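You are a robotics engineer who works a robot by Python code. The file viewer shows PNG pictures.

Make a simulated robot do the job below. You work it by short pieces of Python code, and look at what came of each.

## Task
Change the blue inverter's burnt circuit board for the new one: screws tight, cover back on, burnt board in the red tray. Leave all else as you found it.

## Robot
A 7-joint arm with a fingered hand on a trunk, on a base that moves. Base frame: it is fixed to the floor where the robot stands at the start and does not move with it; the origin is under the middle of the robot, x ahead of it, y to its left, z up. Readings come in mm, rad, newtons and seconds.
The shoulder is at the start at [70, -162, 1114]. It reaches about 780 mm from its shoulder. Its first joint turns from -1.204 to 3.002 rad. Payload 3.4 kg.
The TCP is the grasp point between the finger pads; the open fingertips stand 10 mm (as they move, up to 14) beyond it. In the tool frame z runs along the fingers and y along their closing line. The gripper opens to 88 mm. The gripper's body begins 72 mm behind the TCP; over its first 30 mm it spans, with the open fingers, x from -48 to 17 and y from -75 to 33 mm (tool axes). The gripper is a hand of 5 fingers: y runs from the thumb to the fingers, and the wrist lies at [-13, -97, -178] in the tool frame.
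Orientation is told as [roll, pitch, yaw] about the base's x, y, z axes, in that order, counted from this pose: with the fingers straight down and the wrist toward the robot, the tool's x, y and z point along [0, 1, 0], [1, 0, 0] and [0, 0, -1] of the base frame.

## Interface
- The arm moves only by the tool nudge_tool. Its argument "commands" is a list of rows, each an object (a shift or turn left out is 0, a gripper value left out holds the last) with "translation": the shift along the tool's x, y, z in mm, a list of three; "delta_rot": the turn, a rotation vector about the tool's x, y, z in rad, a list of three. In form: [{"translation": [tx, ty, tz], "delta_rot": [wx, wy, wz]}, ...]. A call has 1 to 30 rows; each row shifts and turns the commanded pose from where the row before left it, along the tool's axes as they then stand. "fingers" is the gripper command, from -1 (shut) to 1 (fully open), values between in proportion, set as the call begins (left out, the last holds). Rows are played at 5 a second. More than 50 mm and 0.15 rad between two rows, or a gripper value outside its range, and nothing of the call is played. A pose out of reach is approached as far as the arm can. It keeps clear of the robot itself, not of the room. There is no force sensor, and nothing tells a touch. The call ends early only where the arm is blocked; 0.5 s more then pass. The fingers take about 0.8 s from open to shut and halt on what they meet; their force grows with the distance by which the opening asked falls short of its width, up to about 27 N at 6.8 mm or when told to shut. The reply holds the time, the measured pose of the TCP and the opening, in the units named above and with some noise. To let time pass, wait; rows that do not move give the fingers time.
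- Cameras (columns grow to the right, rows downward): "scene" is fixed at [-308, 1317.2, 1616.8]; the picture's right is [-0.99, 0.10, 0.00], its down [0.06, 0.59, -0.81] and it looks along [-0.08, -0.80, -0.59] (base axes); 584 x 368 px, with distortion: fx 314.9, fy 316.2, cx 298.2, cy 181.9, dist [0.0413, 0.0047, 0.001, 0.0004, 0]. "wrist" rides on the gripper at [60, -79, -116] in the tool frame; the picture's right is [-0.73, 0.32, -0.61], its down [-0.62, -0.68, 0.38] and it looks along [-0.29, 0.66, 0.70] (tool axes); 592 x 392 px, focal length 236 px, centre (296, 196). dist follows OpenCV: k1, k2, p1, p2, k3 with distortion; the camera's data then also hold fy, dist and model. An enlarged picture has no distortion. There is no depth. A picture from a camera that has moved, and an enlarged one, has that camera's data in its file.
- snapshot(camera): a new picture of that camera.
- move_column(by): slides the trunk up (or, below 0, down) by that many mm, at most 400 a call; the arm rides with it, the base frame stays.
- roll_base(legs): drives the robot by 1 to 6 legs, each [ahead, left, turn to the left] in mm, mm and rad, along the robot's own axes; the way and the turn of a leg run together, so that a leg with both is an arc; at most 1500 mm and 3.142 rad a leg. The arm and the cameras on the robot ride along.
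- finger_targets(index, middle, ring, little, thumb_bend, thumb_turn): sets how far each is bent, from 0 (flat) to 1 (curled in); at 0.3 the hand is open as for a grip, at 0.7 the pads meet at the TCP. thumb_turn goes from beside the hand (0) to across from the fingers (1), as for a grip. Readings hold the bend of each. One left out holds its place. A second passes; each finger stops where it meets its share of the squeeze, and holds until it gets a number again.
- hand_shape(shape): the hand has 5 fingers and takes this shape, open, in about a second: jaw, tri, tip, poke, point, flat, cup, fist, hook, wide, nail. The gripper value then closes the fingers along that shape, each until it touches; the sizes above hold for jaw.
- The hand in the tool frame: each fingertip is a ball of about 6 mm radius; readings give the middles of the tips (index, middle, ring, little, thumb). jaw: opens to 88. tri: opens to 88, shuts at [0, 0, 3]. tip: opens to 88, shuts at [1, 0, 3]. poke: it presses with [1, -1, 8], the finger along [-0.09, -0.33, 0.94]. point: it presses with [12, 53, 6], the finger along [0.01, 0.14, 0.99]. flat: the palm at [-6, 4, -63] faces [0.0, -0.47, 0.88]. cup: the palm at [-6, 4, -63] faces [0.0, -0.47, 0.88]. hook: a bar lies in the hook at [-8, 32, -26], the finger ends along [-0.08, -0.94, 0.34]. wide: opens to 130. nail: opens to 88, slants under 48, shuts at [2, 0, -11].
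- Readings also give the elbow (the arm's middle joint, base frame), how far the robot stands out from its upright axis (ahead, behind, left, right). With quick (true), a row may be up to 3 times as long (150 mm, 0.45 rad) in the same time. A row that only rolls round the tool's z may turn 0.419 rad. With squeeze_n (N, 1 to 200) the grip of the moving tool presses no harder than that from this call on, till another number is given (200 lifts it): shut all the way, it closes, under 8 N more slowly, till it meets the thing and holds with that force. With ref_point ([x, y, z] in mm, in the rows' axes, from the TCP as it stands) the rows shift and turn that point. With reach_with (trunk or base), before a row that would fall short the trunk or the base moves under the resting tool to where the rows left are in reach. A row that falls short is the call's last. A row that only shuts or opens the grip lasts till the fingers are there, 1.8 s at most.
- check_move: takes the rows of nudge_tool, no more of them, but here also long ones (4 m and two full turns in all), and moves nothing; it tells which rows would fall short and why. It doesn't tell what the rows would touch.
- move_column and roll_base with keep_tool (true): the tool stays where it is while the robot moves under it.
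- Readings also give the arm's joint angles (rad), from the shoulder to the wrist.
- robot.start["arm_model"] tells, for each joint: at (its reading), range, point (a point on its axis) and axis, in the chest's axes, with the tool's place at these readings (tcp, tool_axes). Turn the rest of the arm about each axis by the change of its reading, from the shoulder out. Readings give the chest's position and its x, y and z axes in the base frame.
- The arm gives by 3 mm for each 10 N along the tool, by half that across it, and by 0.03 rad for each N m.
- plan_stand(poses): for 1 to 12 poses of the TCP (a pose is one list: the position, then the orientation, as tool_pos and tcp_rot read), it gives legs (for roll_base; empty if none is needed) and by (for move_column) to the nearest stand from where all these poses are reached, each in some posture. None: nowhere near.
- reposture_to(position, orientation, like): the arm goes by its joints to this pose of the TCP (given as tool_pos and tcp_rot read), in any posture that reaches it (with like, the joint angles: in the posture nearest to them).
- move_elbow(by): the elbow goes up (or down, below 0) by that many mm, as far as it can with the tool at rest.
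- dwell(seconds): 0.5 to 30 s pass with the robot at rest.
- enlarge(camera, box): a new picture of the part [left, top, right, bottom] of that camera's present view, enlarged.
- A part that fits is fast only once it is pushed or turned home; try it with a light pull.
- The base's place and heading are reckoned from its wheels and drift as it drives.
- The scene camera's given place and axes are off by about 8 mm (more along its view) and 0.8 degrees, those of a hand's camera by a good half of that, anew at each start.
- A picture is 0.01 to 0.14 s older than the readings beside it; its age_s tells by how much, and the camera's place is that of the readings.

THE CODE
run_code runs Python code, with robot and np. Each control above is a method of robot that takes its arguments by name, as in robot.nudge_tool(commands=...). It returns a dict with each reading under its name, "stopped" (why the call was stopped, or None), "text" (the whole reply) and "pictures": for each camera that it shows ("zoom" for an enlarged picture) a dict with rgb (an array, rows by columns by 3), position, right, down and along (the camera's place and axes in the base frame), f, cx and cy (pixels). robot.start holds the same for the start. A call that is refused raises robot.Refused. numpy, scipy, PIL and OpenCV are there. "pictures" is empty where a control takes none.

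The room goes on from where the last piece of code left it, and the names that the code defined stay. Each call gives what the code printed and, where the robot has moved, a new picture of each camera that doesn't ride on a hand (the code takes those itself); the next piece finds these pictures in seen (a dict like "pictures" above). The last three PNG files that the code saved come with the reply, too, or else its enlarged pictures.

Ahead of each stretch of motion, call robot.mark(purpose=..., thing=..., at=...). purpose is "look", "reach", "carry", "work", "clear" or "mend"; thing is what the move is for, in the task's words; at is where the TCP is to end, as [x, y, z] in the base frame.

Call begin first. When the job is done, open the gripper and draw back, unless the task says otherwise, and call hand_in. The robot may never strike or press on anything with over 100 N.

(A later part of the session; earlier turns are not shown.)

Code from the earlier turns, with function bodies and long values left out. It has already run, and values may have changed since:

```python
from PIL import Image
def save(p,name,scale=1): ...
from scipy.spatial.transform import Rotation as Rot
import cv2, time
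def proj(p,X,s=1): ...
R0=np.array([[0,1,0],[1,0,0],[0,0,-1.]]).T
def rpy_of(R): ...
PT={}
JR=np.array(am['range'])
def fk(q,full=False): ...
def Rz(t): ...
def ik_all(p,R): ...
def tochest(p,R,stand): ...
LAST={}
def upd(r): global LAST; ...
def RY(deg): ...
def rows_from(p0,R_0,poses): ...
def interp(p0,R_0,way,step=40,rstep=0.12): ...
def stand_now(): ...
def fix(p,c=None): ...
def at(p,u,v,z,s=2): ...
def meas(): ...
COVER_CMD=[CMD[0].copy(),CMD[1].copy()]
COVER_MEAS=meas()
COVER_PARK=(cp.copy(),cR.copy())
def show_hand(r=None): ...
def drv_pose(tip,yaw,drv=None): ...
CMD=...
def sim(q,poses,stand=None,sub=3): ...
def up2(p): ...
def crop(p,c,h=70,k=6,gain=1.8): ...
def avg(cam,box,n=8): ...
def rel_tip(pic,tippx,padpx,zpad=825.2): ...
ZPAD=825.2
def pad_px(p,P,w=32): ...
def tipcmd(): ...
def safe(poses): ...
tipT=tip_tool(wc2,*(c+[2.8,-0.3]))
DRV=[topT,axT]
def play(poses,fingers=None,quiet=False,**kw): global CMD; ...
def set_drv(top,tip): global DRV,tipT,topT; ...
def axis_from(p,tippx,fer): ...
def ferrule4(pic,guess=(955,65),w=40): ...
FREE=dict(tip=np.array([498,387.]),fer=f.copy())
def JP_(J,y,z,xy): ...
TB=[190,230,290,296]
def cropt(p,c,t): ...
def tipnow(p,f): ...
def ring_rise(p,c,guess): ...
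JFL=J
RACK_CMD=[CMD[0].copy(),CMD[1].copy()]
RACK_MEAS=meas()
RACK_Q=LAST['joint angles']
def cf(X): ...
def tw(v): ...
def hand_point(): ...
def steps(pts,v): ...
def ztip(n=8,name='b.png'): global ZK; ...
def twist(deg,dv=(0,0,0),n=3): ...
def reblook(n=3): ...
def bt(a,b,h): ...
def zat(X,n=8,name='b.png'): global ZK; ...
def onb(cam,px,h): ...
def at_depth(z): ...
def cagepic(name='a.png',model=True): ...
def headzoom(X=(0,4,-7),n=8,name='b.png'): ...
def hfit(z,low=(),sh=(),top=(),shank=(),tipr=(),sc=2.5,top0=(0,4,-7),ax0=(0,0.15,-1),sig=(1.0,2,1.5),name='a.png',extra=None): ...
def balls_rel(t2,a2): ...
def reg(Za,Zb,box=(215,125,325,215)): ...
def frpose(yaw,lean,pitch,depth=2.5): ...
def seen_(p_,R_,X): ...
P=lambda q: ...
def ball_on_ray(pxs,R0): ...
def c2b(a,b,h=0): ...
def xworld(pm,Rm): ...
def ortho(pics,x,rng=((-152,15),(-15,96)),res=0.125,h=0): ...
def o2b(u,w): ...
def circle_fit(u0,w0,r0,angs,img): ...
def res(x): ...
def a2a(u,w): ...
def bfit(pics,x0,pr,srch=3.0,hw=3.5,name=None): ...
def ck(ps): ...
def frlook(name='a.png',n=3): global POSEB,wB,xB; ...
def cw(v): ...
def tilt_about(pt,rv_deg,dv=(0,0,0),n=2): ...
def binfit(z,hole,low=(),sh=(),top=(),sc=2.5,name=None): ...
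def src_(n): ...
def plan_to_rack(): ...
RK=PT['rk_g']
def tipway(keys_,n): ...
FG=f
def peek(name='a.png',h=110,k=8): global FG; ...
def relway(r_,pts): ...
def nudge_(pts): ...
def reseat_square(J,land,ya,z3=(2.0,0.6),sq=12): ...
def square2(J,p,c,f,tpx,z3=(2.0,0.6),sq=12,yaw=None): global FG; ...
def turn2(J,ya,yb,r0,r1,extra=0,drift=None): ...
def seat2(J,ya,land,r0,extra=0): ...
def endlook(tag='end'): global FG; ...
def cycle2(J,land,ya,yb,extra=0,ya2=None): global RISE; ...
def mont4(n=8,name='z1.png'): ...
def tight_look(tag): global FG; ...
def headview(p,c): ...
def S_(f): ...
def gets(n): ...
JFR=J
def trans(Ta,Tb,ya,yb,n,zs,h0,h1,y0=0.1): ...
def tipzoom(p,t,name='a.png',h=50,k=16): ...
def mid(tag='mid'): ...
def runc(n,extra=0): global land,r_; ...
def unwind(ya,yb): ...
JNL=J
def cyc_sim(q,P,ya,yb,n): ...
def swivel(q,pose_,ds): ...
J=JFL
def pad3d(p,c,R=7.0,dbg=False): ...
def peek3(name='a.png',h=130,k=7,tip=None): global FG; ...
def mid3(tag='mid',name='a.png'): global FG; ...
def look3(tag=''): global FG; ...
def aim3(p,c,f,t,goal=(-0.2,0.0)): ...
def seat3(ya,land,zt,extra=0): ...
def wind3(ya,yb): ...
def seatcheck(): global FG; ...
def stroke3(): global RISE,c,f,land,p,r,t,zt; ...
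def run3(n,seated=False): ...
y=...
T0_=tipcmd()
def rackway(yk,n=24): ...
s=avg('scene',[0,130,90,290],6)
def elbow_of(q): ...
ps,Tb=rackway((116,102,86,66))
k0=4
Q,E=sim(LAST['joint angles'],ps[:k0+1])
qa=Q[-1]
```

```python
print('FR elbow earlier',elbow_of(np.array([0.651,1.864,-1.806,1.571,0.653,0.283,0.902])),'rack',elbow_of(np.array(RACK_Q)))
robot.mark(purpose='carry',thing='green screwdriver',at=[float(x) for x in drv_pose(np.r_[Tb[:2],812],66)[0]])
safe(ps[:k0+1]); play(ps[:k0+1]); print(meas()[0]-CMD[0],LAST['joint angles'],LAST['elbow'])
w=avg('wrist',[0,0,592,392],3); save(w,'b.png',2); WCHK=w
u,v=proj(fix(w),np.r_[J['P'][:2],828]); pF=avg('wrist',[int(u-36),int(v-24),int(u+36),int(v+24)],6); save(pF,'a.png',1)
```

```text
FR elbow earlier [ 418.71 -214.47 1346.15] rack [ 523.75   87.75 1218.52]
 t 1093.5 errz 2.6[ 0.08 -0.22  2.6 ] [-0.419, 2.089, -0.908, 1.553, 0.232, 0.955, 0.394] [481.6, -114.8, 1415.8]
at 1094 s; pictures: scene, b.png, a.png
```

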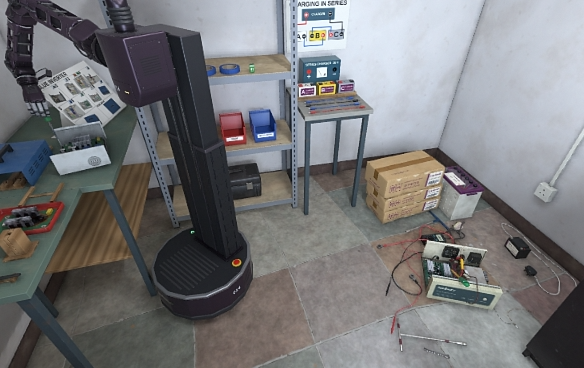

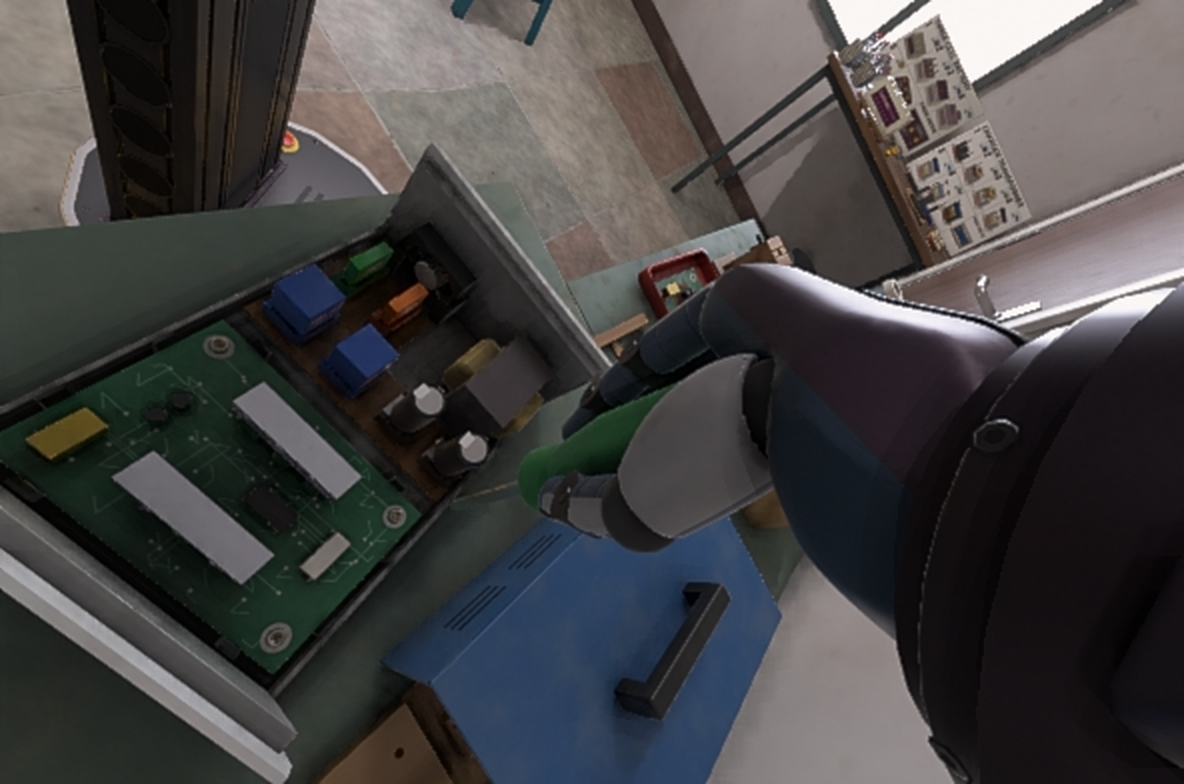

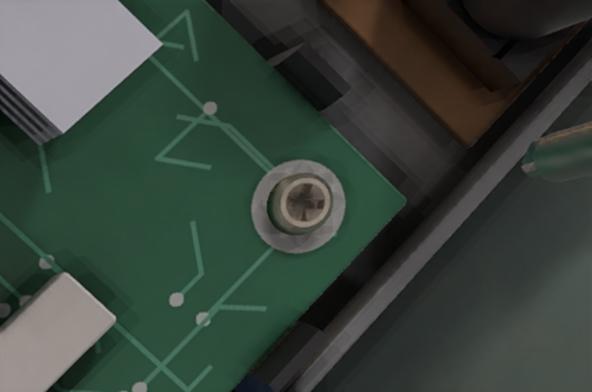

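```python
ims=[]
for nm,P_ in (('FL',JFL['P']),('FR',JFR['P']),('NL',JNL['P'])):
    u,v=proj(fix(WCHK),np.r_[P_[:2],828]); pz=avg('wrist',[int(u-48),int(v-32),int(u+48),int(v+32)],6)
    c_,_,_=pad_px(pz,P_,w=60); ims.append(crop(pz,c_,h=75,k=6,gain=1.9)); print(nm,'pad',at(pz,*c_,ZPAD),'ring',np.round(ring_rise(pz,c_,0),2))
Image.fromarray(np.hstack(ims)).save('a.png')
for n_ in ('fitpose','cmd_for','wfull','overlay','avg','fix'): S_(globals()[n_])
print(COVER_PARK,COVER_CMD,COVER_MEAS)
```

```text
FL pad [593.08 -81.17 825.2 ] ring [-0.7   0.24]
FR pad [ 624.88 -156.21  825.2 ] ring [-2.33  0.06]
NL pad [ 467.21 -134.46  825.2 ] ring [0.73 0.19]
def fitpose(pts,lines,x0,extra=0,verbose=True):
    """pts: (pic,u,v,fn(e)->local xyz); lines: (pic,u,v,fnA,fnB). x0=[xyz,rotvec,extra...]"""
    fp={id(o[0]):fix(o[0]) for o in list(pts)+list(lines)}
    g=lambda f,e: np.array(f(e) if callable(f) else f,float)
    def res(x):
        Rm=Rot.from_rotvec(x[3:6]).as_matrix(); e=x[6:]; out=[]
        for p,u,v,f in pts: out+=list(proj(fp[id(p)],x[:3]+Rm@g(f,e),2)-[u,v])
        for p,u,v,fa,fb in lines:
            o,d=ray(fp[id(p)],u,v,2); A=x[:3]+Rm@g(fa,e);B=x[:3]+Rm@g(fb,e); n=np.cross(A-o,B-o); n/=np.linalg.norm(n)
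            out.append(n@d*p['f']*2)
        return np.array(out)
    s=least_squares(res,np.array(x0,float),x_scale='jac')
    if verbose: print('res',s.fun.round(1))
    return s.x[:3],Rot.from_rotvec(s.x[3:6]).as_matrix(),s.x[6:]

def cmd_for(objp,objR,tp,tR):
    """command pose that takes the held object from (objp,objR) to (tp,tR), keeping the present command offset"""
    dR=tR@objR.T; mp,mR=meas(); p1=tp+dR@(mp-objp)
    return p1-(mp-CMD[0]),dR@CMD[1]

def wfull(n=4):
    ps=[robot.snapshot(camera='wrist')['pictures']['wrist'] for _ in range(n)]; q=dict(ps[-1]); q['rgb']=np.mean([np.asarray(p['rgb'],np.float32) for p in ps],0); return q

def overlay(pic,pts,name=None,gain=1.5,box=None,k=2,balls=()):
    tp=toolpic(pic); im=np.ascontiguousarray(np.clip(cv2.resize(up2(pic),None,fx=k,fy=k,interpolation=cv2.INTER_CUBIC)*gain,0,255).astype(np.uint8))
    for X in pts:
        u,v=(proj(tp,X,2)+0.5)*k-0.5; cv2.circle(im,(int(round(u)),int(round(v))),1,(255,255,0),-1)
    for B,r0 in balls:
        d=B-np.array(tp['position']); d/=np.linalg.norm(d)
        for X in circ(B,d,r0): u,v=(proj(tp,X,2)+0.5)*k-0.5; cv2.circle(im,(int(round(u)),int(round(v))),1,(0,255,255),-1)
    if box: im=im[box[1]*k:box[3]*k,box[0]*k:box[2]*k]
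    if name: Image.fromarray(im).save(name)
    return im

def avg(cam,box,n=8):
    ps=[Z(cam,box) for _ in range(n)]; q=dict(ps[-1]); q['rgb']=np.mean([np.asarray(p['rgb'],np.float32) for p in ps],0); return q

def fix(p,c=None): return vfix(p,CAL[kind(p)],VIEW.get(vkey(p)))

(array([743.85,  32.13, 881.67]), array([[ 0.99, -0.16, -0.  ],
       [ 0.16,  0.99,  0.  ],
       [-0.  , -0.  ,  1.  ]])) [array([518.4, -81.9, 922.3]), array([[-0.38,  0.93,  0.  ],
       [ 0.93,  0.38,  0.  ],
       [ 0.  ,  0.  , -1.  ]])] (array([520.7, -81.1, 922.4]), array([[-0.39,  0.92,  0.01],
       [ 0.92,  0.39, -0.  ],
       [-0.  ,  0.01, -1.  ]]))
at 1094 s; pictures: a.png
```

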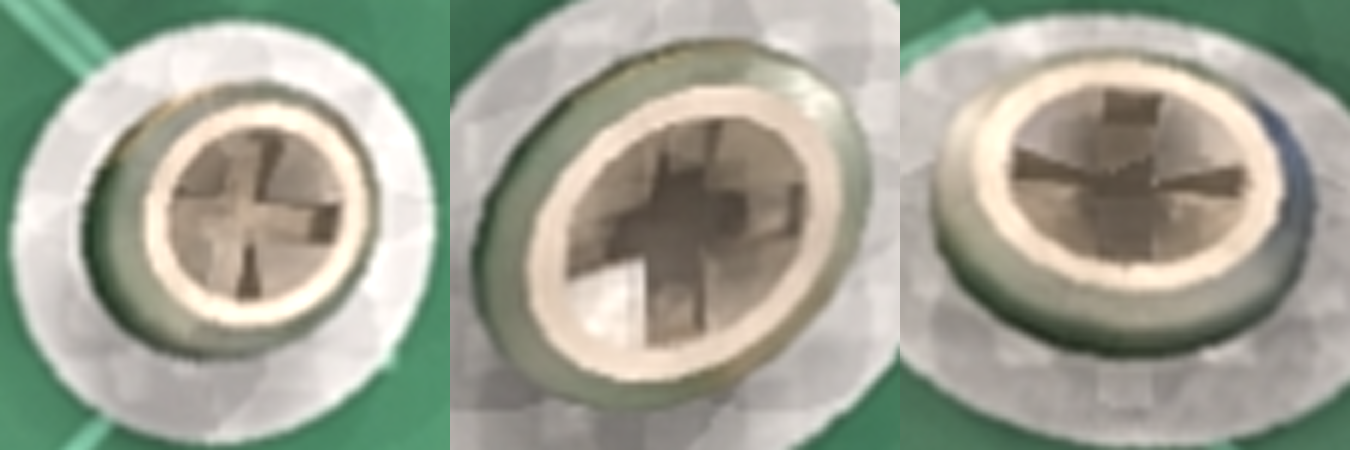

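```python
r=upd(robot.move_elbow(by=-90)); print(r['stopped'],r['text'][:200]); print(meas()[0]-CMD[0],LAST['joint angles'],LAST['elbow'],LAST['chest position']); show_hand()
rest=ps[k0+1:]; allp=rest+[drv_pose(np.r_[Tb[:2],z],66) for z in (870,840,812)]
Q2,E2=sim(LAST['joint angles'],allp); print('maxE %.1f'%E2.max(),'dq %.2f'%abs(np.diff(Q2,axis=0)).max(),np.round(Q2[-1],2),ck(allp))
```

```text
None time_s: 1095.7
tool_pos: [590.8, -77.5, 1016.3]
tcp_rot: [-0.072, 0.077, 2.127]
width: 14.6
shape: jaw
bend: [0.69, 0.65, 0.7, 0.7, 0.61, 1.0]
fingertips: [[4.2, 9.0, 3.5], [-8.8, 11.8, 1.4], [-23.1, 
[ 0.08 -0.42  2.6 ] [1.065, 1.861, -1.613, 1.557, -0.763, 1.136, 1.136] [416.9, -220.5, 1329.0] [70.5, 88.5, 1300.2]
 bend [0.69, 0.65, 0.7, 0.7, 0.61, 1.0] tips [[4.2, 9.0, 3.5], [-8.8, 11.8, 1.4], [-23.1, 6.4, -0.2], [-35.4, 8.8, -9.8], [1.1, -15.1, 1.8]] w 14.6
maxE 0.0 dq 0.13 [ 1.12  0.62 -1.29  0.72 -1.67  0.74  2.77] every row is in reach
at 1096 s; pictures: scene
```

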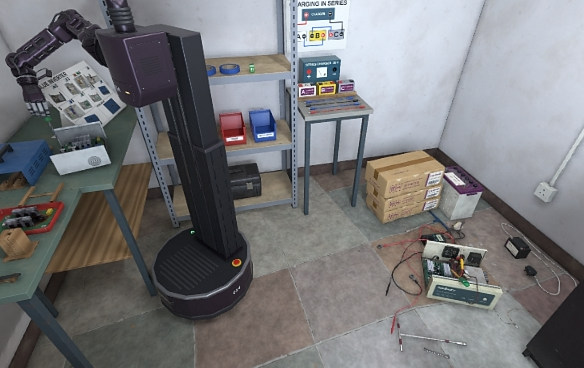

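```python
safe(rest); play(rest); print(meas()[0]-CMD[0],LAST['joint angles']); show_hand()
p=avg('wrist',TB,5); f=ferrule4(p,guess=FG,w=25); FG=f; t=tipnow(p,f); top,tip=axis_from(p,t,f)
hc,s_,_=circle_fit(p,RK,5.1,sign=-1,w=60,chan='grey'); print(hc,s_,rel_tip(p,t,hc,RK[2]))
im=np.ascontiguousarray(np.clip(up2(p)*1.3,0,255).astype(np.uint8))
for q in (t,hc,f): cv2.circle(im,tuple(int(x) for x in q),4,(255,0,0),1)
Image.fromarray(im).save('a.png'); w=avg('wrist',[0,0,592,392],3); save(w,'b.png',2)
```

```text
t 1100.6 errz 5.0[-4.73  2.43  5.01] [1.237, 0.77, -1.286, 1.023, -1.773, 0.904, 2.969]
 bend [0.69, 0.66, 0.7, 0.7, 0.6, 1.0] tips [[3.9, 9.8, 2.3], [-8.8, 11.8, 1.4], [-23.1, 6.4, -0.2], [-35.4, 8.8, -9.8], [1.2, -15.7, 2.3]] w 15.0
 tip [424.5  296.62] margin 0.09tip [  2.71   7.81 118.5 ] top [ -6.69  -6.43 -70.73] z3 [-3.03 -0.88] t 180.0
[326.95 352.96] 0.995 [-2.26  2.03 26.69]
at 1101 s; pictures: scene, a.png, b.png
```

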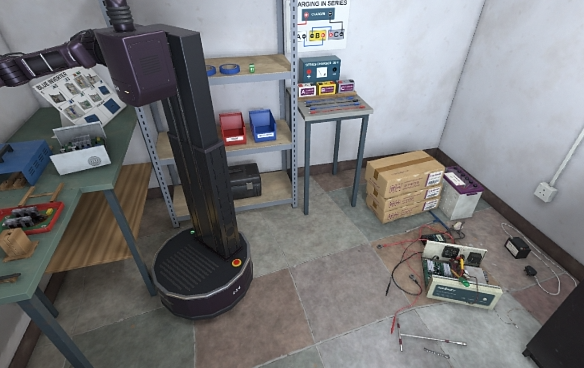

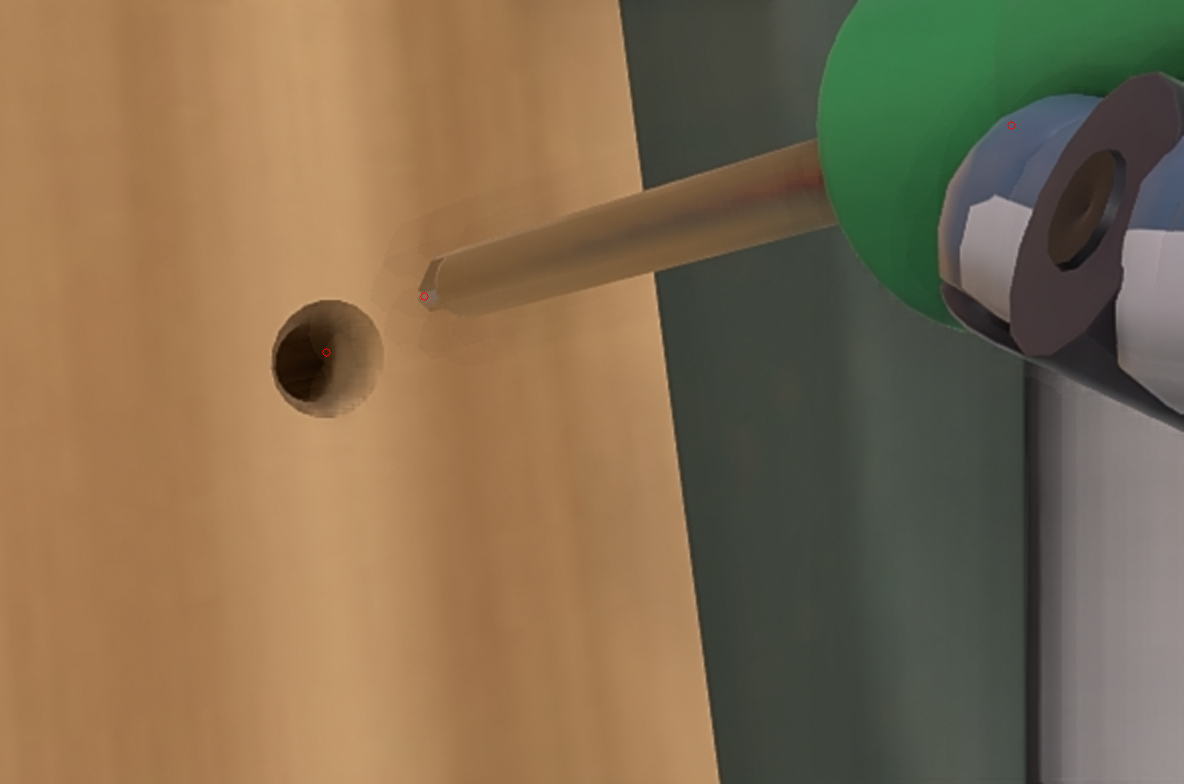

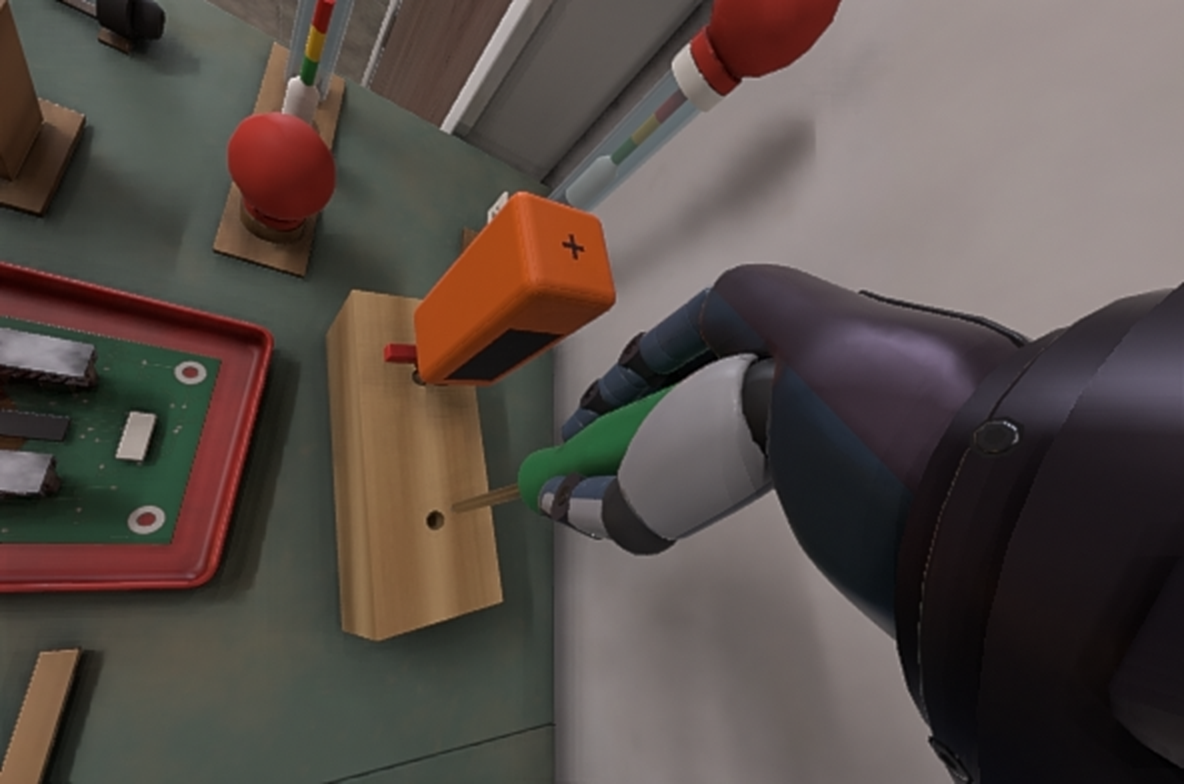

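```python
t=np.array([421,298.]); top,tip=axis_from(p,t,f); set_drv(top,tip); FREE.update(tip=t,fer=f.copy()); hc=np.array([327.5,358.5])
r_=rel_tip(p,t,hc,RK[2]); print(r_,'axis',np.degrees(meas()[1]@DRV[1]))
ps=relway(r_,[(r_[0]*0.4,r_[1]*0.4,18),(0,0,10),(0,0,5)]); safe(ps); play(ps)
p=avg('wrist',TB,5); f=ferrule4(p,guess=FG,w=25); FG=f; t=FREE['tip']+1.5*(f-FREE['fer']); hc,s_,_=circle_fit(p,RK,5.1,sign=-1,w=50,chan='grey'); print(hc,s_,rel_tip(p,t,hc,RK[2]),np.floor(hc)-100); Image.fromarray((cropt(p,hc,t)*0.7).astype(np.uint8)).save('a.png')
```

```text
tip [  2.91   7.54 118.5 ] top [ -6.88  -6.16 -70.75] z3 [-3.06 -0.82] t 180.0
[-2.72  2.34 26.69] axis [  1.    -0.04 -57.29]
 t 1102.4 errz 7.3[401.29 289.21] 0.99 [-0.74 -2.07  6.16] [301. 189.]
at 1102 s; pictures: scene, a.png
```

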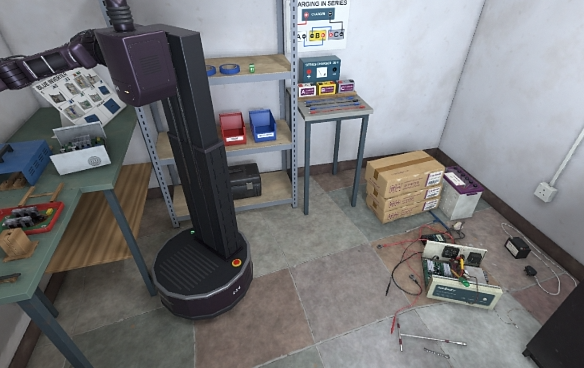

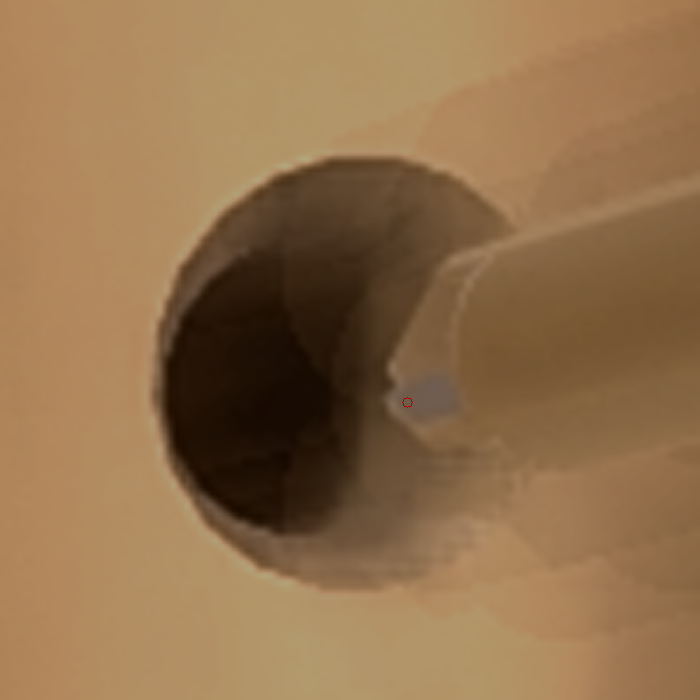

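```python
r_=rel_tip(p,(412.5,301),(401.6,295.6),RK[2]); print(r_); e0=(meas()[0]-CMD[0])[2]
d=-r_[:2]*0.8
nudge_([(d[0]*0.7,d[1]*0.7,-1.5),(d[0],d[1],-6),(d[0],d[1],-11),(d[0],d[1],-17)]); e1=(meas()[0]-CMD[0])[2]
p=avg('wrist',TB,4); f=ferrule4(p,guess=FG,w=25); print(f,FG,'tip',meas()[0]+meas()[1]@tipT,meas()[0]-CMD[0]); save(p,'a.png',2)
```

```text
[-1.32 -1.38  6.13]
 t 1103.5 errz 6.9[1009.55  129.8 ] [1008.55  129.55] tip [732.63 342.02 862.32] [-6.11  2.27  6.9 ]
at 1104 s; pictures: scene, a.png
```

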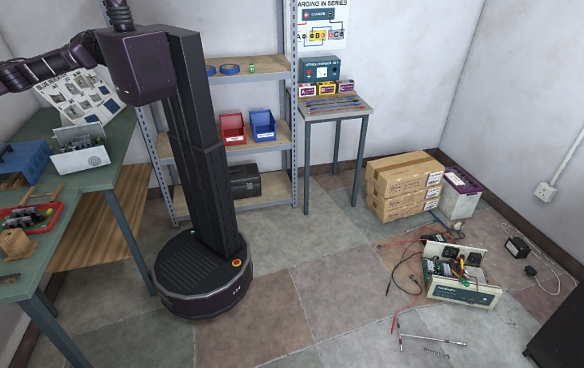

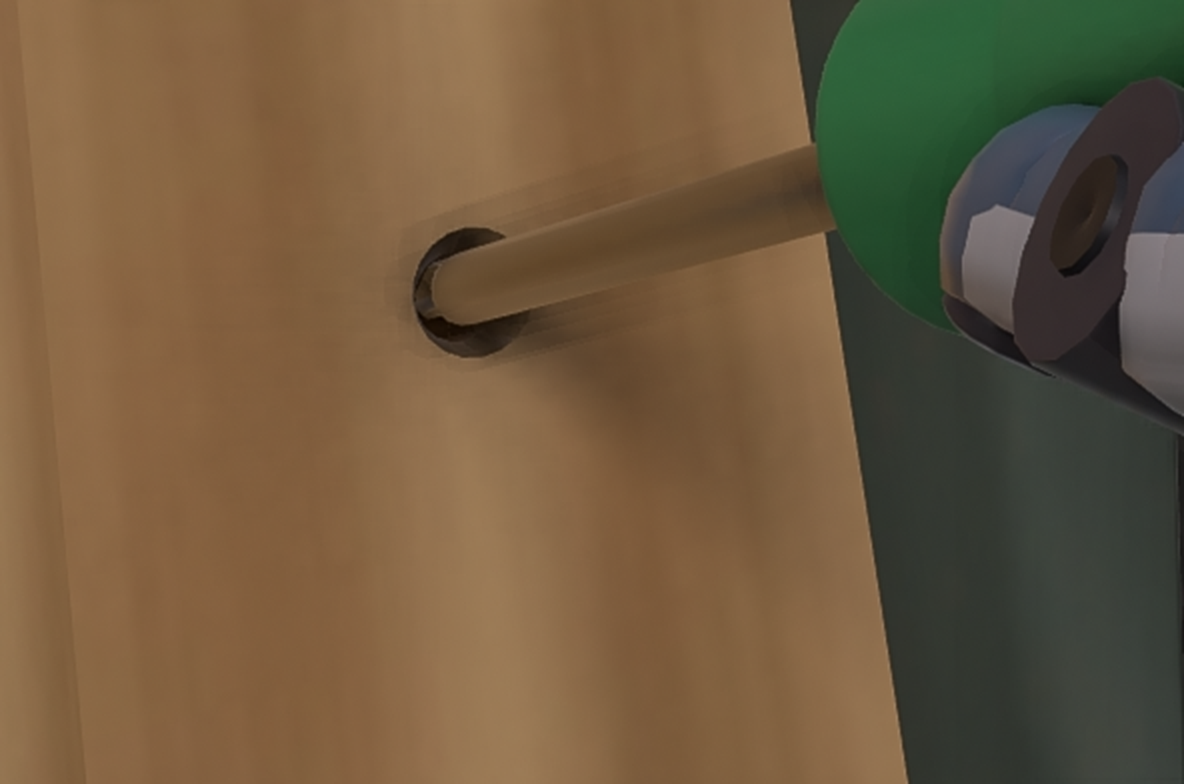

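```python
e0=e1
for st in ((-7,-15,-23),(-8,-16,-22),(-4,-7)):
    nudge_([(0.01*-z_,0,z_) for z_ in st]); e1=(meas()[0]-CMD[0])[2]; print('  tip',meas()[0]+meas()[1]@tipT)
    if e1>e0+3.0: print('blocked?'); break
p=avg('wrist',TB,4); f=ferrule4(p,guess=FG,w=25); print(f,FG,LAST['joint angles']); w=avg('wrist',[0,0,592,392],3); save(w,'b.png',2); print(RACK_MEAS[0],meas()[0])
```

```text
t 1104.5 errz 7.7  tip [734.41 342.13 840.14]
 t 1105.5 errz 8.0  tip [734.39 340.41 818.44]
 t 1106.2 errz 6.9  tip [735.16 340.9  810.34]
[1013.8  127.3] [1008.55  129.55] [1.093, 0.642, -1.257, 0.757, -1.712, 0.733, 2.777]
[729.3 342.2 928.4] [730.5 343.1 929. ]
at 1106 s; pictures: scene, b.png
```

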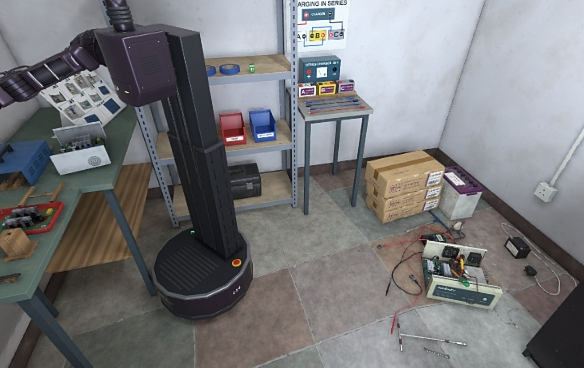

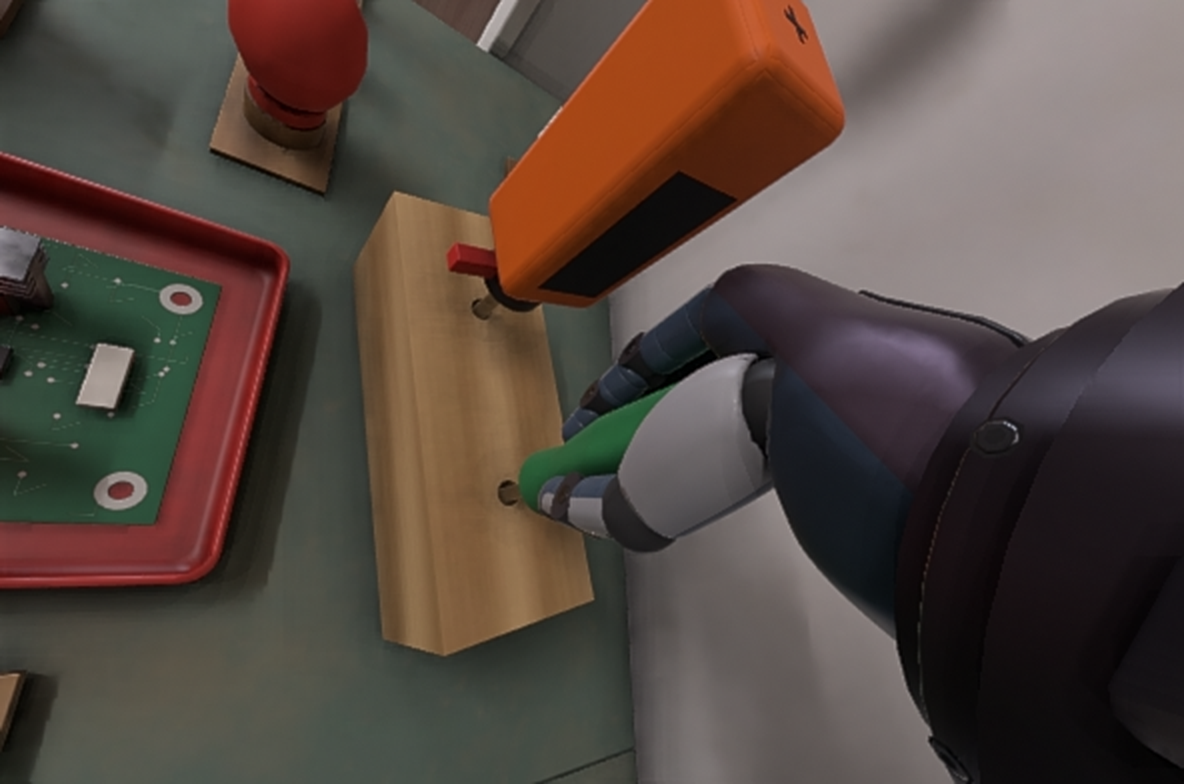

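```python
cp0,cR0=COVER_PARK; yP=np.degrees(np.arctan2(cR0[1,0],cR0[0,0])); print(yP)
up=[(CMD[0]+[0,0,z_],CMD[1]) for z_ in (12,30,55,80,100)]
def coverway(y0):
    return [(np.r_[cp0[:2],899],RY(y0),15),(np.r_[cp0[:2],1025],RY(y0),20),(np.array([521,-83,1025.]),RY(y0+13.1),30),(np.array([521,-83,913.]),RY(y0+13.1),15)]
Qu,Eu=sim(LAST['joint angles'],up); print(np.round(Qu[-1],2),Eu.max())
for nm,way in (('a',[((735,230,1030),RY(66)),((740,110,1000),RY(40)),(np.r_[cp0[:2],950],RY(yP))]),
               ('b',[((715,200,1030),RY(75)),((735,70,1000),RY(60)),(np.r_[cp0[:2],950],RY(yP))]),
               ('c',[((715,200,1030),RY(100)),((735,70,1000),RY(150)),(np.r_[cp0[:2],950],RY(yP+180))])):
    y0=yP+(180 if nm=='c' else 0); a=interp(*up[-1],way,step=35,rstep=0.13); b=interp(*a[-1],coverway(y0))
    Q,E=sim(Qu[-1],a+b); print(nm,len(a),'E %.1f / %.1f'%(E[:len(a)].max(),E[len(a):].max()),'dq %.2f'%abs(np.diff(Q,axis=0)).max(),np.round(Q[len(a)-1],2),np.round(Q[-1],2),'margin',np.round(np.minimum(Q[len(a):]-JR[:,0],JR[:,1]-Q[len(a):]).min(0),2))
    print('   ',ck(up+a),'|',robot.check_move(commands=rows_from(*CMD,[up[-1]]+[(np.array(w_[0],float),w_[1]) for w_ in way+coverway(y0)]))['text'].split('\n')[0][:250])
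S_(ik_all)
```

```text
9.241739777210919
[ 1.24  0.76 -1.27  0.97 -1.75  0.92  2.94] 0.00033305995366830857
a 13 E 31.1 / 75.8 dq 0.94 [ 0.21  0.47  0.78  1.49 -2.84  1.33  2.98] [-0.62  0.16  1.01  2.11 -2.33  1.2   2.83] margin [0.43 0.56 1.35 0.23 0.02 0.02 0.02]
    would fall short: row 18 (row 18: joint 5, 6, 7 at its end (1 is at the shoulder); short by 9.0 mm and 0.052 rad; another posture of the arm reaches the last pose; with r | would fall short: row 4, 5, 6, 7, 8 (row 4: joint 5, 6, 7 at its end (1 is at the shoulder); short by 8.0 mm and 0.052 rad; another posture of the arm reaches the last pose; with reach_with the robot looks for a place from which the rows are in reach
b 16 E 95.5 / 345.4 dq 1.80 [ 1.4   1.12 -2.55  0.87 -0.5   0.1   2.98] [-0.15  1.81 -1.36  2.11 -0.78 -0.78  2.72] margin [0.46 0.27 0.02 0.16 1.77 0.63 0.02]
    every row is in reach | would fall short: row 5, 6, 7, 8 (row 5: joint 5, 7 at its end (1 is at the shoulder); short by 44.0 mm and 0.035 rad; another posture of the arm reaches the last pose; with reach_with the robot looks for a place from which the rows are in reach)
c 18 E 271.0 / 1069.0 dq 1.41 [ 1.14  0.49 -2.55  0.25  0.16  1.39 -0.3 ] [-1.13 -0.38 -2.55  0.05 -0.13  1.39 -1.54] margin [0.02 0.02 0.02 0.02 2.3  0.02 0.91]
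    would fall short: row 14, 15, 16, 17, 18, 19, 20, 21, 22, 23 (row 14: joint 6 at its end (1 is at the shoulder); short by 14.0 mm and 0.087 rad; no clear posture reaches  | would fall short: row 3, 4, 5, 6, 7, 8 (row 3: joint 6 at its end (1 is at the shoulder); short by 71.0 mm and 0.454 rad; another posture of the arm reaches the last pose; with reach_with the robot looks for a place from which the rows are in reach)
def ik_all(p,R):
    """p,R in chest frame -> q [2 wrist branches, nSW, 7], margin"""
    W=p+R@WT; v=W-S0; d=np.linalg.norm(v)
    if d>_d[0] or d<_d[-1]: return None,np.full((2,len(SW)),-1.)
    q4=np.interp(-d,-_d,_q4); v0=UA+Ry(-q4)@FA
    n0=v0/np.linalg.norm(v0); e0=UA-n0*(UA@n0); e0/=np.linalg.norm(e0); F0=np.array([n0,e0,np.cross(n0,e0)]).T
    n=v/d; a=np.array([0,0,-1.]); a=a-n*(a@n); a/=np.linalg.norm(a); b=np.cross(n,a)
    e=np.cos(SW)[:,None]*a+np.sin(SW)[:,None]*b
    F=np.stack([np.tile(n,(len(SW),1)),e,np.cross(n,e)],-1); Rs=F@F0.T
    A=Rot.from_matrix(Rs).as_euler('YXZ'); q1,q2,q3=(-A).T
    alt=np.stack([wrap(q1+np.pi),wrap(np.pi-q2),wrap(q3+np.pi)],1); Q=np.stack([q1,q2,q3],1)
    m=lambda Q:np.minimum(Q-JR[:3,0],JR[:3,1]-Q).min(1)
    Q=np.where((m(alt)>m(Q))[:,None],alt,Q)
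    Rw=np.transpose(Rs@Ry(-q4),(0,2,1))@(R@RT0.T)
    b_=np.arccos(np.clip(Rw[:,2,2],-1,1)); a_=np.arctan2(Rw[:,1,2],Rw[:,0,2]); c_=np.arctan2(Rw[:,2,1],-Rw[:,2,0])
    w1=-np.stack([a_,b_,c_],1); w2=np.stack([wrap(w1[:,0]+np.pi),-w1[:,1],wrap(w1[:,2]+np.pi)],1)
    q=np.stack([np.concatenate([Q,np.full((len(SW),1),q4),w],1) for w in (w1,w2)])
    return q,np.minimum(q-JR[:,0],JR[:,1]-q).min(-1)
at 1106 s; pictures: scene
```

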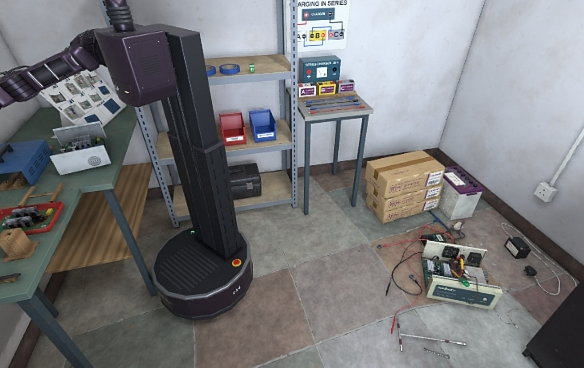

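```python
from scipy.interpolate import PchipInterpolator as PI
import time
pU,RU=up[-1]; rU=np.degrees(rpy_of(RU))
def RPY(r_,p_,y_): return Rot.from_euler('xyz',[r_,p_,y_],degrees=True).as_matrix()@R0
assert np.allclose(RPY(*rU),RU,atol=1e-6), (RPY(*rU),RU)
END=np.r_[cp0[:2],965,0,0,yP]
def vway(V,n=20):
    K=np.array([np.r_[pU,rU],V[0],V[1],END]); F=PI([0,0.35,0.7,1],K); return [(F(u)[:3],RPY(*F(u)[3:])) for u in np.arange(1,n+1)/n]
cw_=interp(END[:3],RY(yP),[(w_[0],w_[1],40) for w_ in coverway(yP)])
def score(V):
    a=vway(V); Q,E=sim(Qu[-1],a+cw_,sub=2); dq=abs(np.diff(np.vstack([Qu[-1],Q]),axis=0)).max()
    mg=np.minimum(Q-JR[:,0],JR[:,1]-Q); L=sum(np.linalg.norm(b[0]-a_[0]) for a_,b in zip([up[-1]]+a,a)); rot=[Rot.from_matrix(a_[1].T@b[1]).magnitude() for a_,b in zip([up[-1]]+a,a)]
    return E.max()+max(0,dq-0.2)*400+max(0,0.25-mg[len(a):].min())*300+max(0,0.08-mg[2:len(a)].min())*300+(L-330)*0.1+sum(rot)*10+max(0,max(rot)-0.14)*2000,(E.max(),dq,mg[len(a):].min(),mg[2:len(a)].min(),L,sum(rot),Q[len(a)-1],Q[-1])
rng=np.random.default_rng(0); lo=np.array([[620,120,1010,-25,-25,50],[620,-30,985,-25,-25,15]]); hi=np.array([[740,270,1080,25,25,100],[745,120,1060,25,25,80]])
t0=time.time(); res=[]
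for i in range(120):
    V=lo+(hi-lo)*rng.random((2,6)); res.append((*score(V),V))
res.sort(key=lambda x:x[0]); print(time.time()-t0)
for s_,inf,V in res[:4]: print(round(s_,1),np.round(inf[:6],2),np.round(inf[6],2),np.round(inf[7],2),np.round(V).tolist())
```

```text
28.91263508796692
207.0 [100.54   0.21   0.02   0.02 370.26   1.25] [ 0.22  0.48  0.79  1.53 -2.84  1.39  2.98] [-0.62  0.16  1.01  2.11 -2.33  1.2   2.83] [[739.0, 237.0, 1044.0, -4.0, 19.0, 54.0], [709.0, 88.0, 1045.0, -9.0, 15.0, 30.0]]
213.7 [ 75.85   0.24   0.02   0.02 350.98   1.45] [ 0.22  0.48  0.79  1.53 -2.84  1.39  2.98] [-0.62  0.16  1.01  2.11 -2.33  1.2   2.83] [[724.0, 262.0, 1055.0, -7.0, 4.0, 58.0], [745.0, 78.0, 1010.0, 21.0, 11.0, 37.0]]
225.7 [ 36.45   0.33   0.02   0.02 500.57   1.78] [-1.02  2.24 -0.29  1.57 -0.16 -0.28  2.98] [-0.13  1.81 -1.38  2.11 -0.78 -0.78  2.72] [[638.0, 133.0, 1062.0, 18.0, 20.0, 76.0], [639.0, 4.0, 1019.0, 18.0, 8.0, 33.0]]
229.5 [  0.02   0.3    0.11   0.53 448.14   2.28] [ 0.56  1.49 -1.06  1.57  0.81 -0.68  1.17] [ 1.42  2.06 -2.45  2.11 -0.22 -0.45  1.75] [[629.0, 177.0, 1022.0, -6.0, -24.0, 91.0], [682.0, 35.0, 1030.0, 18.0, -10.0, 32.0]]
at 1106 s; pictures: none, as the robot has not moved
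```

```python
def fromchest(p_,R_):
    x,y_,th,h=stand_now(); return Rz(th)@p_+[x,y_,h],Rz(th)@R_
qs,mg=ik_all(*tochest(END[:3],RY(yP),stand_now())); cands=[]
for b_ in (0,1):
    for i in range(0,qs.shape[1],2):
        if mg[b_,i]<0.1: continue
        Q,E=sim(qs[b_,i],cw_,sub=2); m=np.minimum(Q-JR[:,0],JR[:,1]-Q).min(); 
        if E.max()<1:
            W_=np.array([fromchest(*fk(Qu[-1]+(qs[b_,i]-Qu[-1])*u))[0] for u in np.linspace(0,1,9)])
            print(b_,i,np.round(qs[b_,i],2),'margin %.2f'%m,'dq %.2f'%abs(np.diff(Q,axis=0)).max(),'min|q6| %.2f'%abs(Q[:,5]).min(),'end',np.round(Q[-1],2),'elbow',np.round(elbow_of(qs[b_,i])),'mid',np.round(W_[[2,4,6]]).tolist()); cands.append(qs[b_,i])
```

```text
0 14 [ 0.62  1.49 -1.12  1.57  0.81 -0.68  1.18] margin 0.10 dq 0.22 min|q6| 0.36 end [ 1.44  2.08 -2.46  2.11 -0.18 -0.44  1.69] elbow [ 484. -155. 1269.] mid [[723.0, 348.0, 1036.0], [768.0, 290.0, 1056.0], [802.0, 169.0, 1024.0]]
0 16 [-0.01  1.4  -0.37  1.57  0.8  -0.78  1.04] margin 0.16 dq 0.32 min|q6| 0.37 end [ 1.15  1.94 -2.33  2.11 -0.49 -0.51  2.13] elbow [ 472. -162. 1241.] mid [[719.0, 348.0, 1021.0], [777.0, 267.0, 1037.0], [809.0, 136.0, 1009.0]]
0 18 [-0.13  1.29 -0.11  1.57  0.77 -0.87  0.92] margin 0.02 dq 0.36 min|q6| 0.78 end [-0.97  0.44  0.79  2.11  0.8  -0.83  0.1 ] elbow [ 461. -164. 1212.] mid [[719.0, 360.0, 1027.0], [786.0, 273.0, 1045.0], [816.0, 132.0, 1010.0]]
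0 20 [-0.14  1.18  0.03  1.57  0.73 -0.96  0.79] margin 0.04 dq 0.32 min|q6| 0.84 end [-0.96  0.43  0.79  2.11  0.8  -0.85  0.08] elbow [ 450. -161. 1183.] mid [[719.0, 375.0, 1038.0], [792.0, 287.0, 1059.0], [823.0, 136.0, 1014.0]]
0 22 [-0.12  1.06  0.14  1.57  0.68 -1.05  0.67] margin 0.12 dq 0.25 min|q6| 0.90 end [-0.9   0.37  0.83  2.11  0.82 -0.91 -0.  ] elbow [ 439. -152. 1155.] mid [[719.0, 391.0, 1051.0], [799.0, 302.0, 1076.0], [829.0, 143.0, 1021.0]]
0 24 [-0.08  0.95  0.24  1.57  0.63 -1.13  0.56] margin 0.09 dq 0.21 min|q6| 0.96 end [-0.82  0.31  0.87  2.11  0.83 -0.99 -0.09] elbow [ 430. -138. 1128.] mid [[720.0, 406.0, 1066.0], [804.0, 316.0, 1095.0], [835.0, 150.0, 1029.0]]
0 26 [-0.03  0.84  0.33  1.57  0.56 -1.2   0.44] margin 0.02 dq 0.18 min|q6| 1.02 end [-0.76  0.26  0.92  2.11  0.83 -1.06 -0.17] elbow [ 422. -120. 1104.] mid [[720.0, 420.0, 1082.0], [810.0, 329.0, 1117.0], [840.0, 156.0, 1039.0]]
0 28 [ 0.03  0.74  0.42  1.57  0.49 -1.27  0.31] margin 0.02 dq 0.19 min|q6| 1.06 end [-0.76  0.26  0.92  2.11  0.83 -1.06 -0.17] elbow [ 415.  -97. 1084.] mid [[720.0, 434.0, 1099.0], [815.0, 341.0, 1142.0], [846.0, 161.0, 1052.0]]
0 50 [ 1.07  0.08  1.61  1.57 -0.5  -1.26 -1.11] margin 0.02 dq 0.27 min|q6| 1.10 end [ 1.72  0.92  2.5   2.11 -0.78 -1.3  -2.98] elbow [ 460.  185. 1155.] mid [[742.0, 480.0, 1358.0], [846.0, 232.0, 1526.0], [887.0, 3.0, 1277.0]]
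0 52 [ 1.18  0.09  1.73  1.57 -0.57 -1.19 -1.23] margin 0.02 dq 0.27 min|q6| 1.05 end [ 1.72  0.92  2.5   2.11 -0.78 -1.3  -2.98] elbow [ 472.  192. 1183.] mid [[746.0, 471.0, 1384.0], [843.0, 195.0, 1559.0], [882.0, -35.0, 1291.0]]
0 54 [ 1.29  0.11  1.85  1.57 -0.64 -1.11 -1.35] margin 0.02 dq 0.27 min|q6| 0.99 end [ 1.72  0.92  2.5   2.11 -0.78 -1.3  -2.98] elbow [ 483.  194. 1212.] mid [[751.0, 460.0, 1409.0], [838.0, 155.0, 1589.0], [875.0, -75.0, 1301.0]]
0 56 [ 1.4   0.15  1.97  1.57 -0.69 -1.03 -1.47] margin 0.02 dq 0.26 min|q6| 0.93 end [ 1.72  0.92  2.5   2.11 -0.78 -1.3  -2.98] elbow [ 494.  191. 1241.] mid [[756.0, 447.0, 1433.0], [832.0, 112.0, 1615.0], [865.0, -117.0, 1307.0]]
0 58 [ 1.5   0.2   2.08  1.57 -0.74 -0.94 -1.59] margin 0.02 dq 0.24 min|q6| 0.87 end [ 1.72  0.92  2.5   2.11 -0.78 -1.3  -2.98] elbow [ 504.  182. 1269.] mid [[761.0, 432.0, 1455.0], [823.0, 67.0, 1637.0], [851.0, -160.0, 1308.0]]
0 60 [ 1.6   0.26  2.19  1.57 -0.78 -0.85 -1.71] margin 0.02 dq 0.22 min|q6| 0.80 end [ 1.72  0.92  2.5   2.11 -0.78 -1.3  -2.98] elbow [ 514.  168. 1296.] mid [[766.0, 416.0, 1476.0], [812.0, 20.0, 1655.0], [835.0, -202.0, 1304.0]]
0 62 [ 1.7   0.33  2.3   1.57 -0.8  -0.76 -1.84] margin 0.02 dq 0.20 min|q6| 0.73 end [ 1.72  0.92  2.5   2.11 -0.78 -1.3  -2.98] elbow [ 522.  150. 1320.] mid [[770.0, 398.0, 1495.0], [799.0, -27.0, 1668.0], [815.0, -244.0, 1295.0]]
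0 64 [ 1.78  0.41  2.4   1.57 -0.81 -0.66 -1.98] margin 0.02 dq 0.18 min|q6| 0.63 end [ 1.72  0.92  2.5   2.11 -0.78 -1.3  -2.98] elbow [ 528.  127. 1340.] mid [[775.0, 379.0, 1513.0], [784.0, -75.0, 1678.0], [791.0, -284.0, 1281.0]]
1 14 [ 0.62  1.49 -1.12  1.57 -2.33  0.68 -1.96] margin 0.02 dq 0.24 min|q6| 0.38 end [ 1.71  2.27 -2.5   2.11 -2.84  0.46 -2.11] elbow [ 484. -155. 1269.] mid [[791.0, 239.0, 988.0], [811.0, 178.0, 986.0], [780.0, 123.0, 974.0]]
1 16 [-0.01  1.4  -0.37  1.57 -2.34  0.78 -2.1 ] margin 0.02 dq 0.32 min|q6| 0.38 end [ 1.71  2.27 -2.5   2.11 -2.84  0.46 -2.11] elbow [ 472. -162. 1241.] mid [[771.0, 237.0, 957.0], [789.0, 163.0, 947.0], [766.0, 104.0, 951.0]]
1 18 [-0.13  1.29 -0.11  1.57 -2.37  0.87 -2.23] margin 0.02 dq 0.36 min|q6| 0.78 end [-1.02  0.48  0.76  2.11 -2.36  0.79 -2.98] elbow [ 461. -164. 1212.] mid [[764.0, 248.0, 955.0], [780.0, 178.0, 942.0], [760.0, 114.0, 947.0]]
1 20 [-0.14  1.18  0.03  1.57 -2.41  0.96 -2.35] margin 0.02 dq 0.32 min|q6| 0.79 end [-1.02  0.48  0.76  2.11 -2.36  0.79 -2.98] elbow [ 450. -161. 1183.] mid [[759.0, 263.0, 958.0], [774.0, 201.0, 946.0], [755.0, 132.0, 947.0]]
1 22 [-0.12  1.06  0.14  1.57 -2.46  1.05 -2.47] margin 0.02 dq 0.25 min|q6| 0.79 end [-1.02  0.48  0.76  2.11 -2.36  0.79 -2.98] elbow [ 439. -152. 1155.] mid [[755.0, 279.0, 965.0], [768.0, 227.0, 953.0], [751.0, 153.0, 951.0]]
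1 24 [-0.08  0.95  0.24  1.57 -2.52  1.13 -2.59] margin 0.02 dq 0.21 min|q6| 0.79 end [-1.02  0.48  0.76  2.11 -2.36  0.79 -2.98] elbow [ 430. -138. 1128.] mid [[752.0, 295.0, 973.0], [764.0, 253.0, 965.0], [749.0, 174.0, 958.0]]
1 26 [-0.03  0.84  0.33  1.57 -2.58  1.2  -2.71] margin 0.02 dq 0.25 min|q6| 0.79 end [-1.02  0.48  0.76  2.11 -2.36  0.79 -2.98] elbow [ 422. -120. 1104.] mid [[749.0, 311.0, 983.0], [762.0, 278.0, 979.0], [749.0, 194.0, 968.0]]
1 28 [ 0.03  0.74  0.42  1.57 -2.66  1.27 -2.83] margin 0.02 dq 0.25 min|q6| 0.79 end [-1.02  0.48  0.76  2.11 -2.36  0.79 -2.98] elbow [ 415.  -97. 1084.] mid [[748.0, 326.0, 994.0], [760.0, 302.0, 997.0], [751.0, 213.0, 981.0]]
1 50 [1.07 0.08 1.61 1.57 2.64 1.26 2.03] margin 0.02 dq 0.27 min|q6| 1.10 end [1.77 0.96 2.49 2.11 2.35 1.26 0.12] elbow [ 460.  185. 1155.] mid [[561.0, 446.0, 1388.0], [624.0, 95.0, 1564.0], [748.0, -106.0, 1244.0]]
1 52 [1.18 0.09 1.73 1.57 2.57 1.19 1.91] margin 0.02 dq 0.27 min|q6| 1.05 end [1.77 0.96 2.49 2.11 2.35 1.26 0.12] elbow [ 472.  192. 1183.] mid [[568.0, 441.0, 1411.0], [620.0, 70.0, 1583.0], [741.0, -128.0, 1250.0]]
1 54 [1.29 0.11 1.85 1.57 2.5  1.11 1.79] margin 0.02 dq 0.27 min|q6| 0.99 end [1.77 0.96 2.49 2.11 2.35 1.26 0.12] elbow [ 483.  194. 1212.] mid [[576.0, 434.0, 1434.0], [616.0, 41.0, 1601.0], [734.0, -153.0, 1253.0]]
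1 56 [1.4  0.15 1.97 1.57 2.45 1.03 1.68] margin 0.02 dq 0.26 min|q6| 0.93 end [1.77 0.96 2.49 2.11 2.35 1.26 0.12] elbow [ 494.  191. 1241.] mid [[585.0, 425.0, 1457.0], [612.0, 9.0, 1617.0], [726.0, -179.0, 1253.0]]
1 58 [1.5  0.2  2.08 1.57 2.4  0.94 1.56] margin 0.02 dq 0.24 min|q6| 0.87 end [1.77 0.96 2.49 2.11 2.35 1.26 0.12] elbow [ 504.  182. 1269.] mid [[594.0, 414.0, 1480.0], [609.0, -25.0, 1630.0], [718.0, -206.0, 1250.0]]
1 60 [1.6  0.26 2.19 1.57 2.36 0.85 1.43] margin 0.02 dq 0.22 min|q6| 0.80 end [1.77 0.96 2.49 2.11 2.35 1.26 0.12] elbow [ 514.  168. 1296.] mid [[604.0, 401.0, 1502.0], [605.0, -61.0, 1640.0], [709.0, -234.0, 1243.0]]
1 62 [1.7  0.33 2.3  1.57 2.34 0.76 1.3 ] margin 0.02 dq 0.20 min|q6| 0.73 end [1.77 0.96 2.49 2.11 2.35 1.26 0.12] elbow [ 522.  150. 1320.] mid [[613.0, 386.0, 1523.0], [600.0, -100.0, 1647.0], [700.0, -261.0, 1233.0]]
1 64 [1.78 0.41 2.4  1.57 2.33 0.66 1.16] margin 0.02 dq 0.17 min|q6| 0.63 end [1.77 0.96 2.49 2.11 2.35 1.26 0.12] elbow [ 528.  127. 1340.] mid [[623.0, 370.0, 1544.0], [595.0, -140.0, 1650.0], [690.0, -288.0, 1218.0]]
at 1106 s; pictures: none, as the robot has not moved
```

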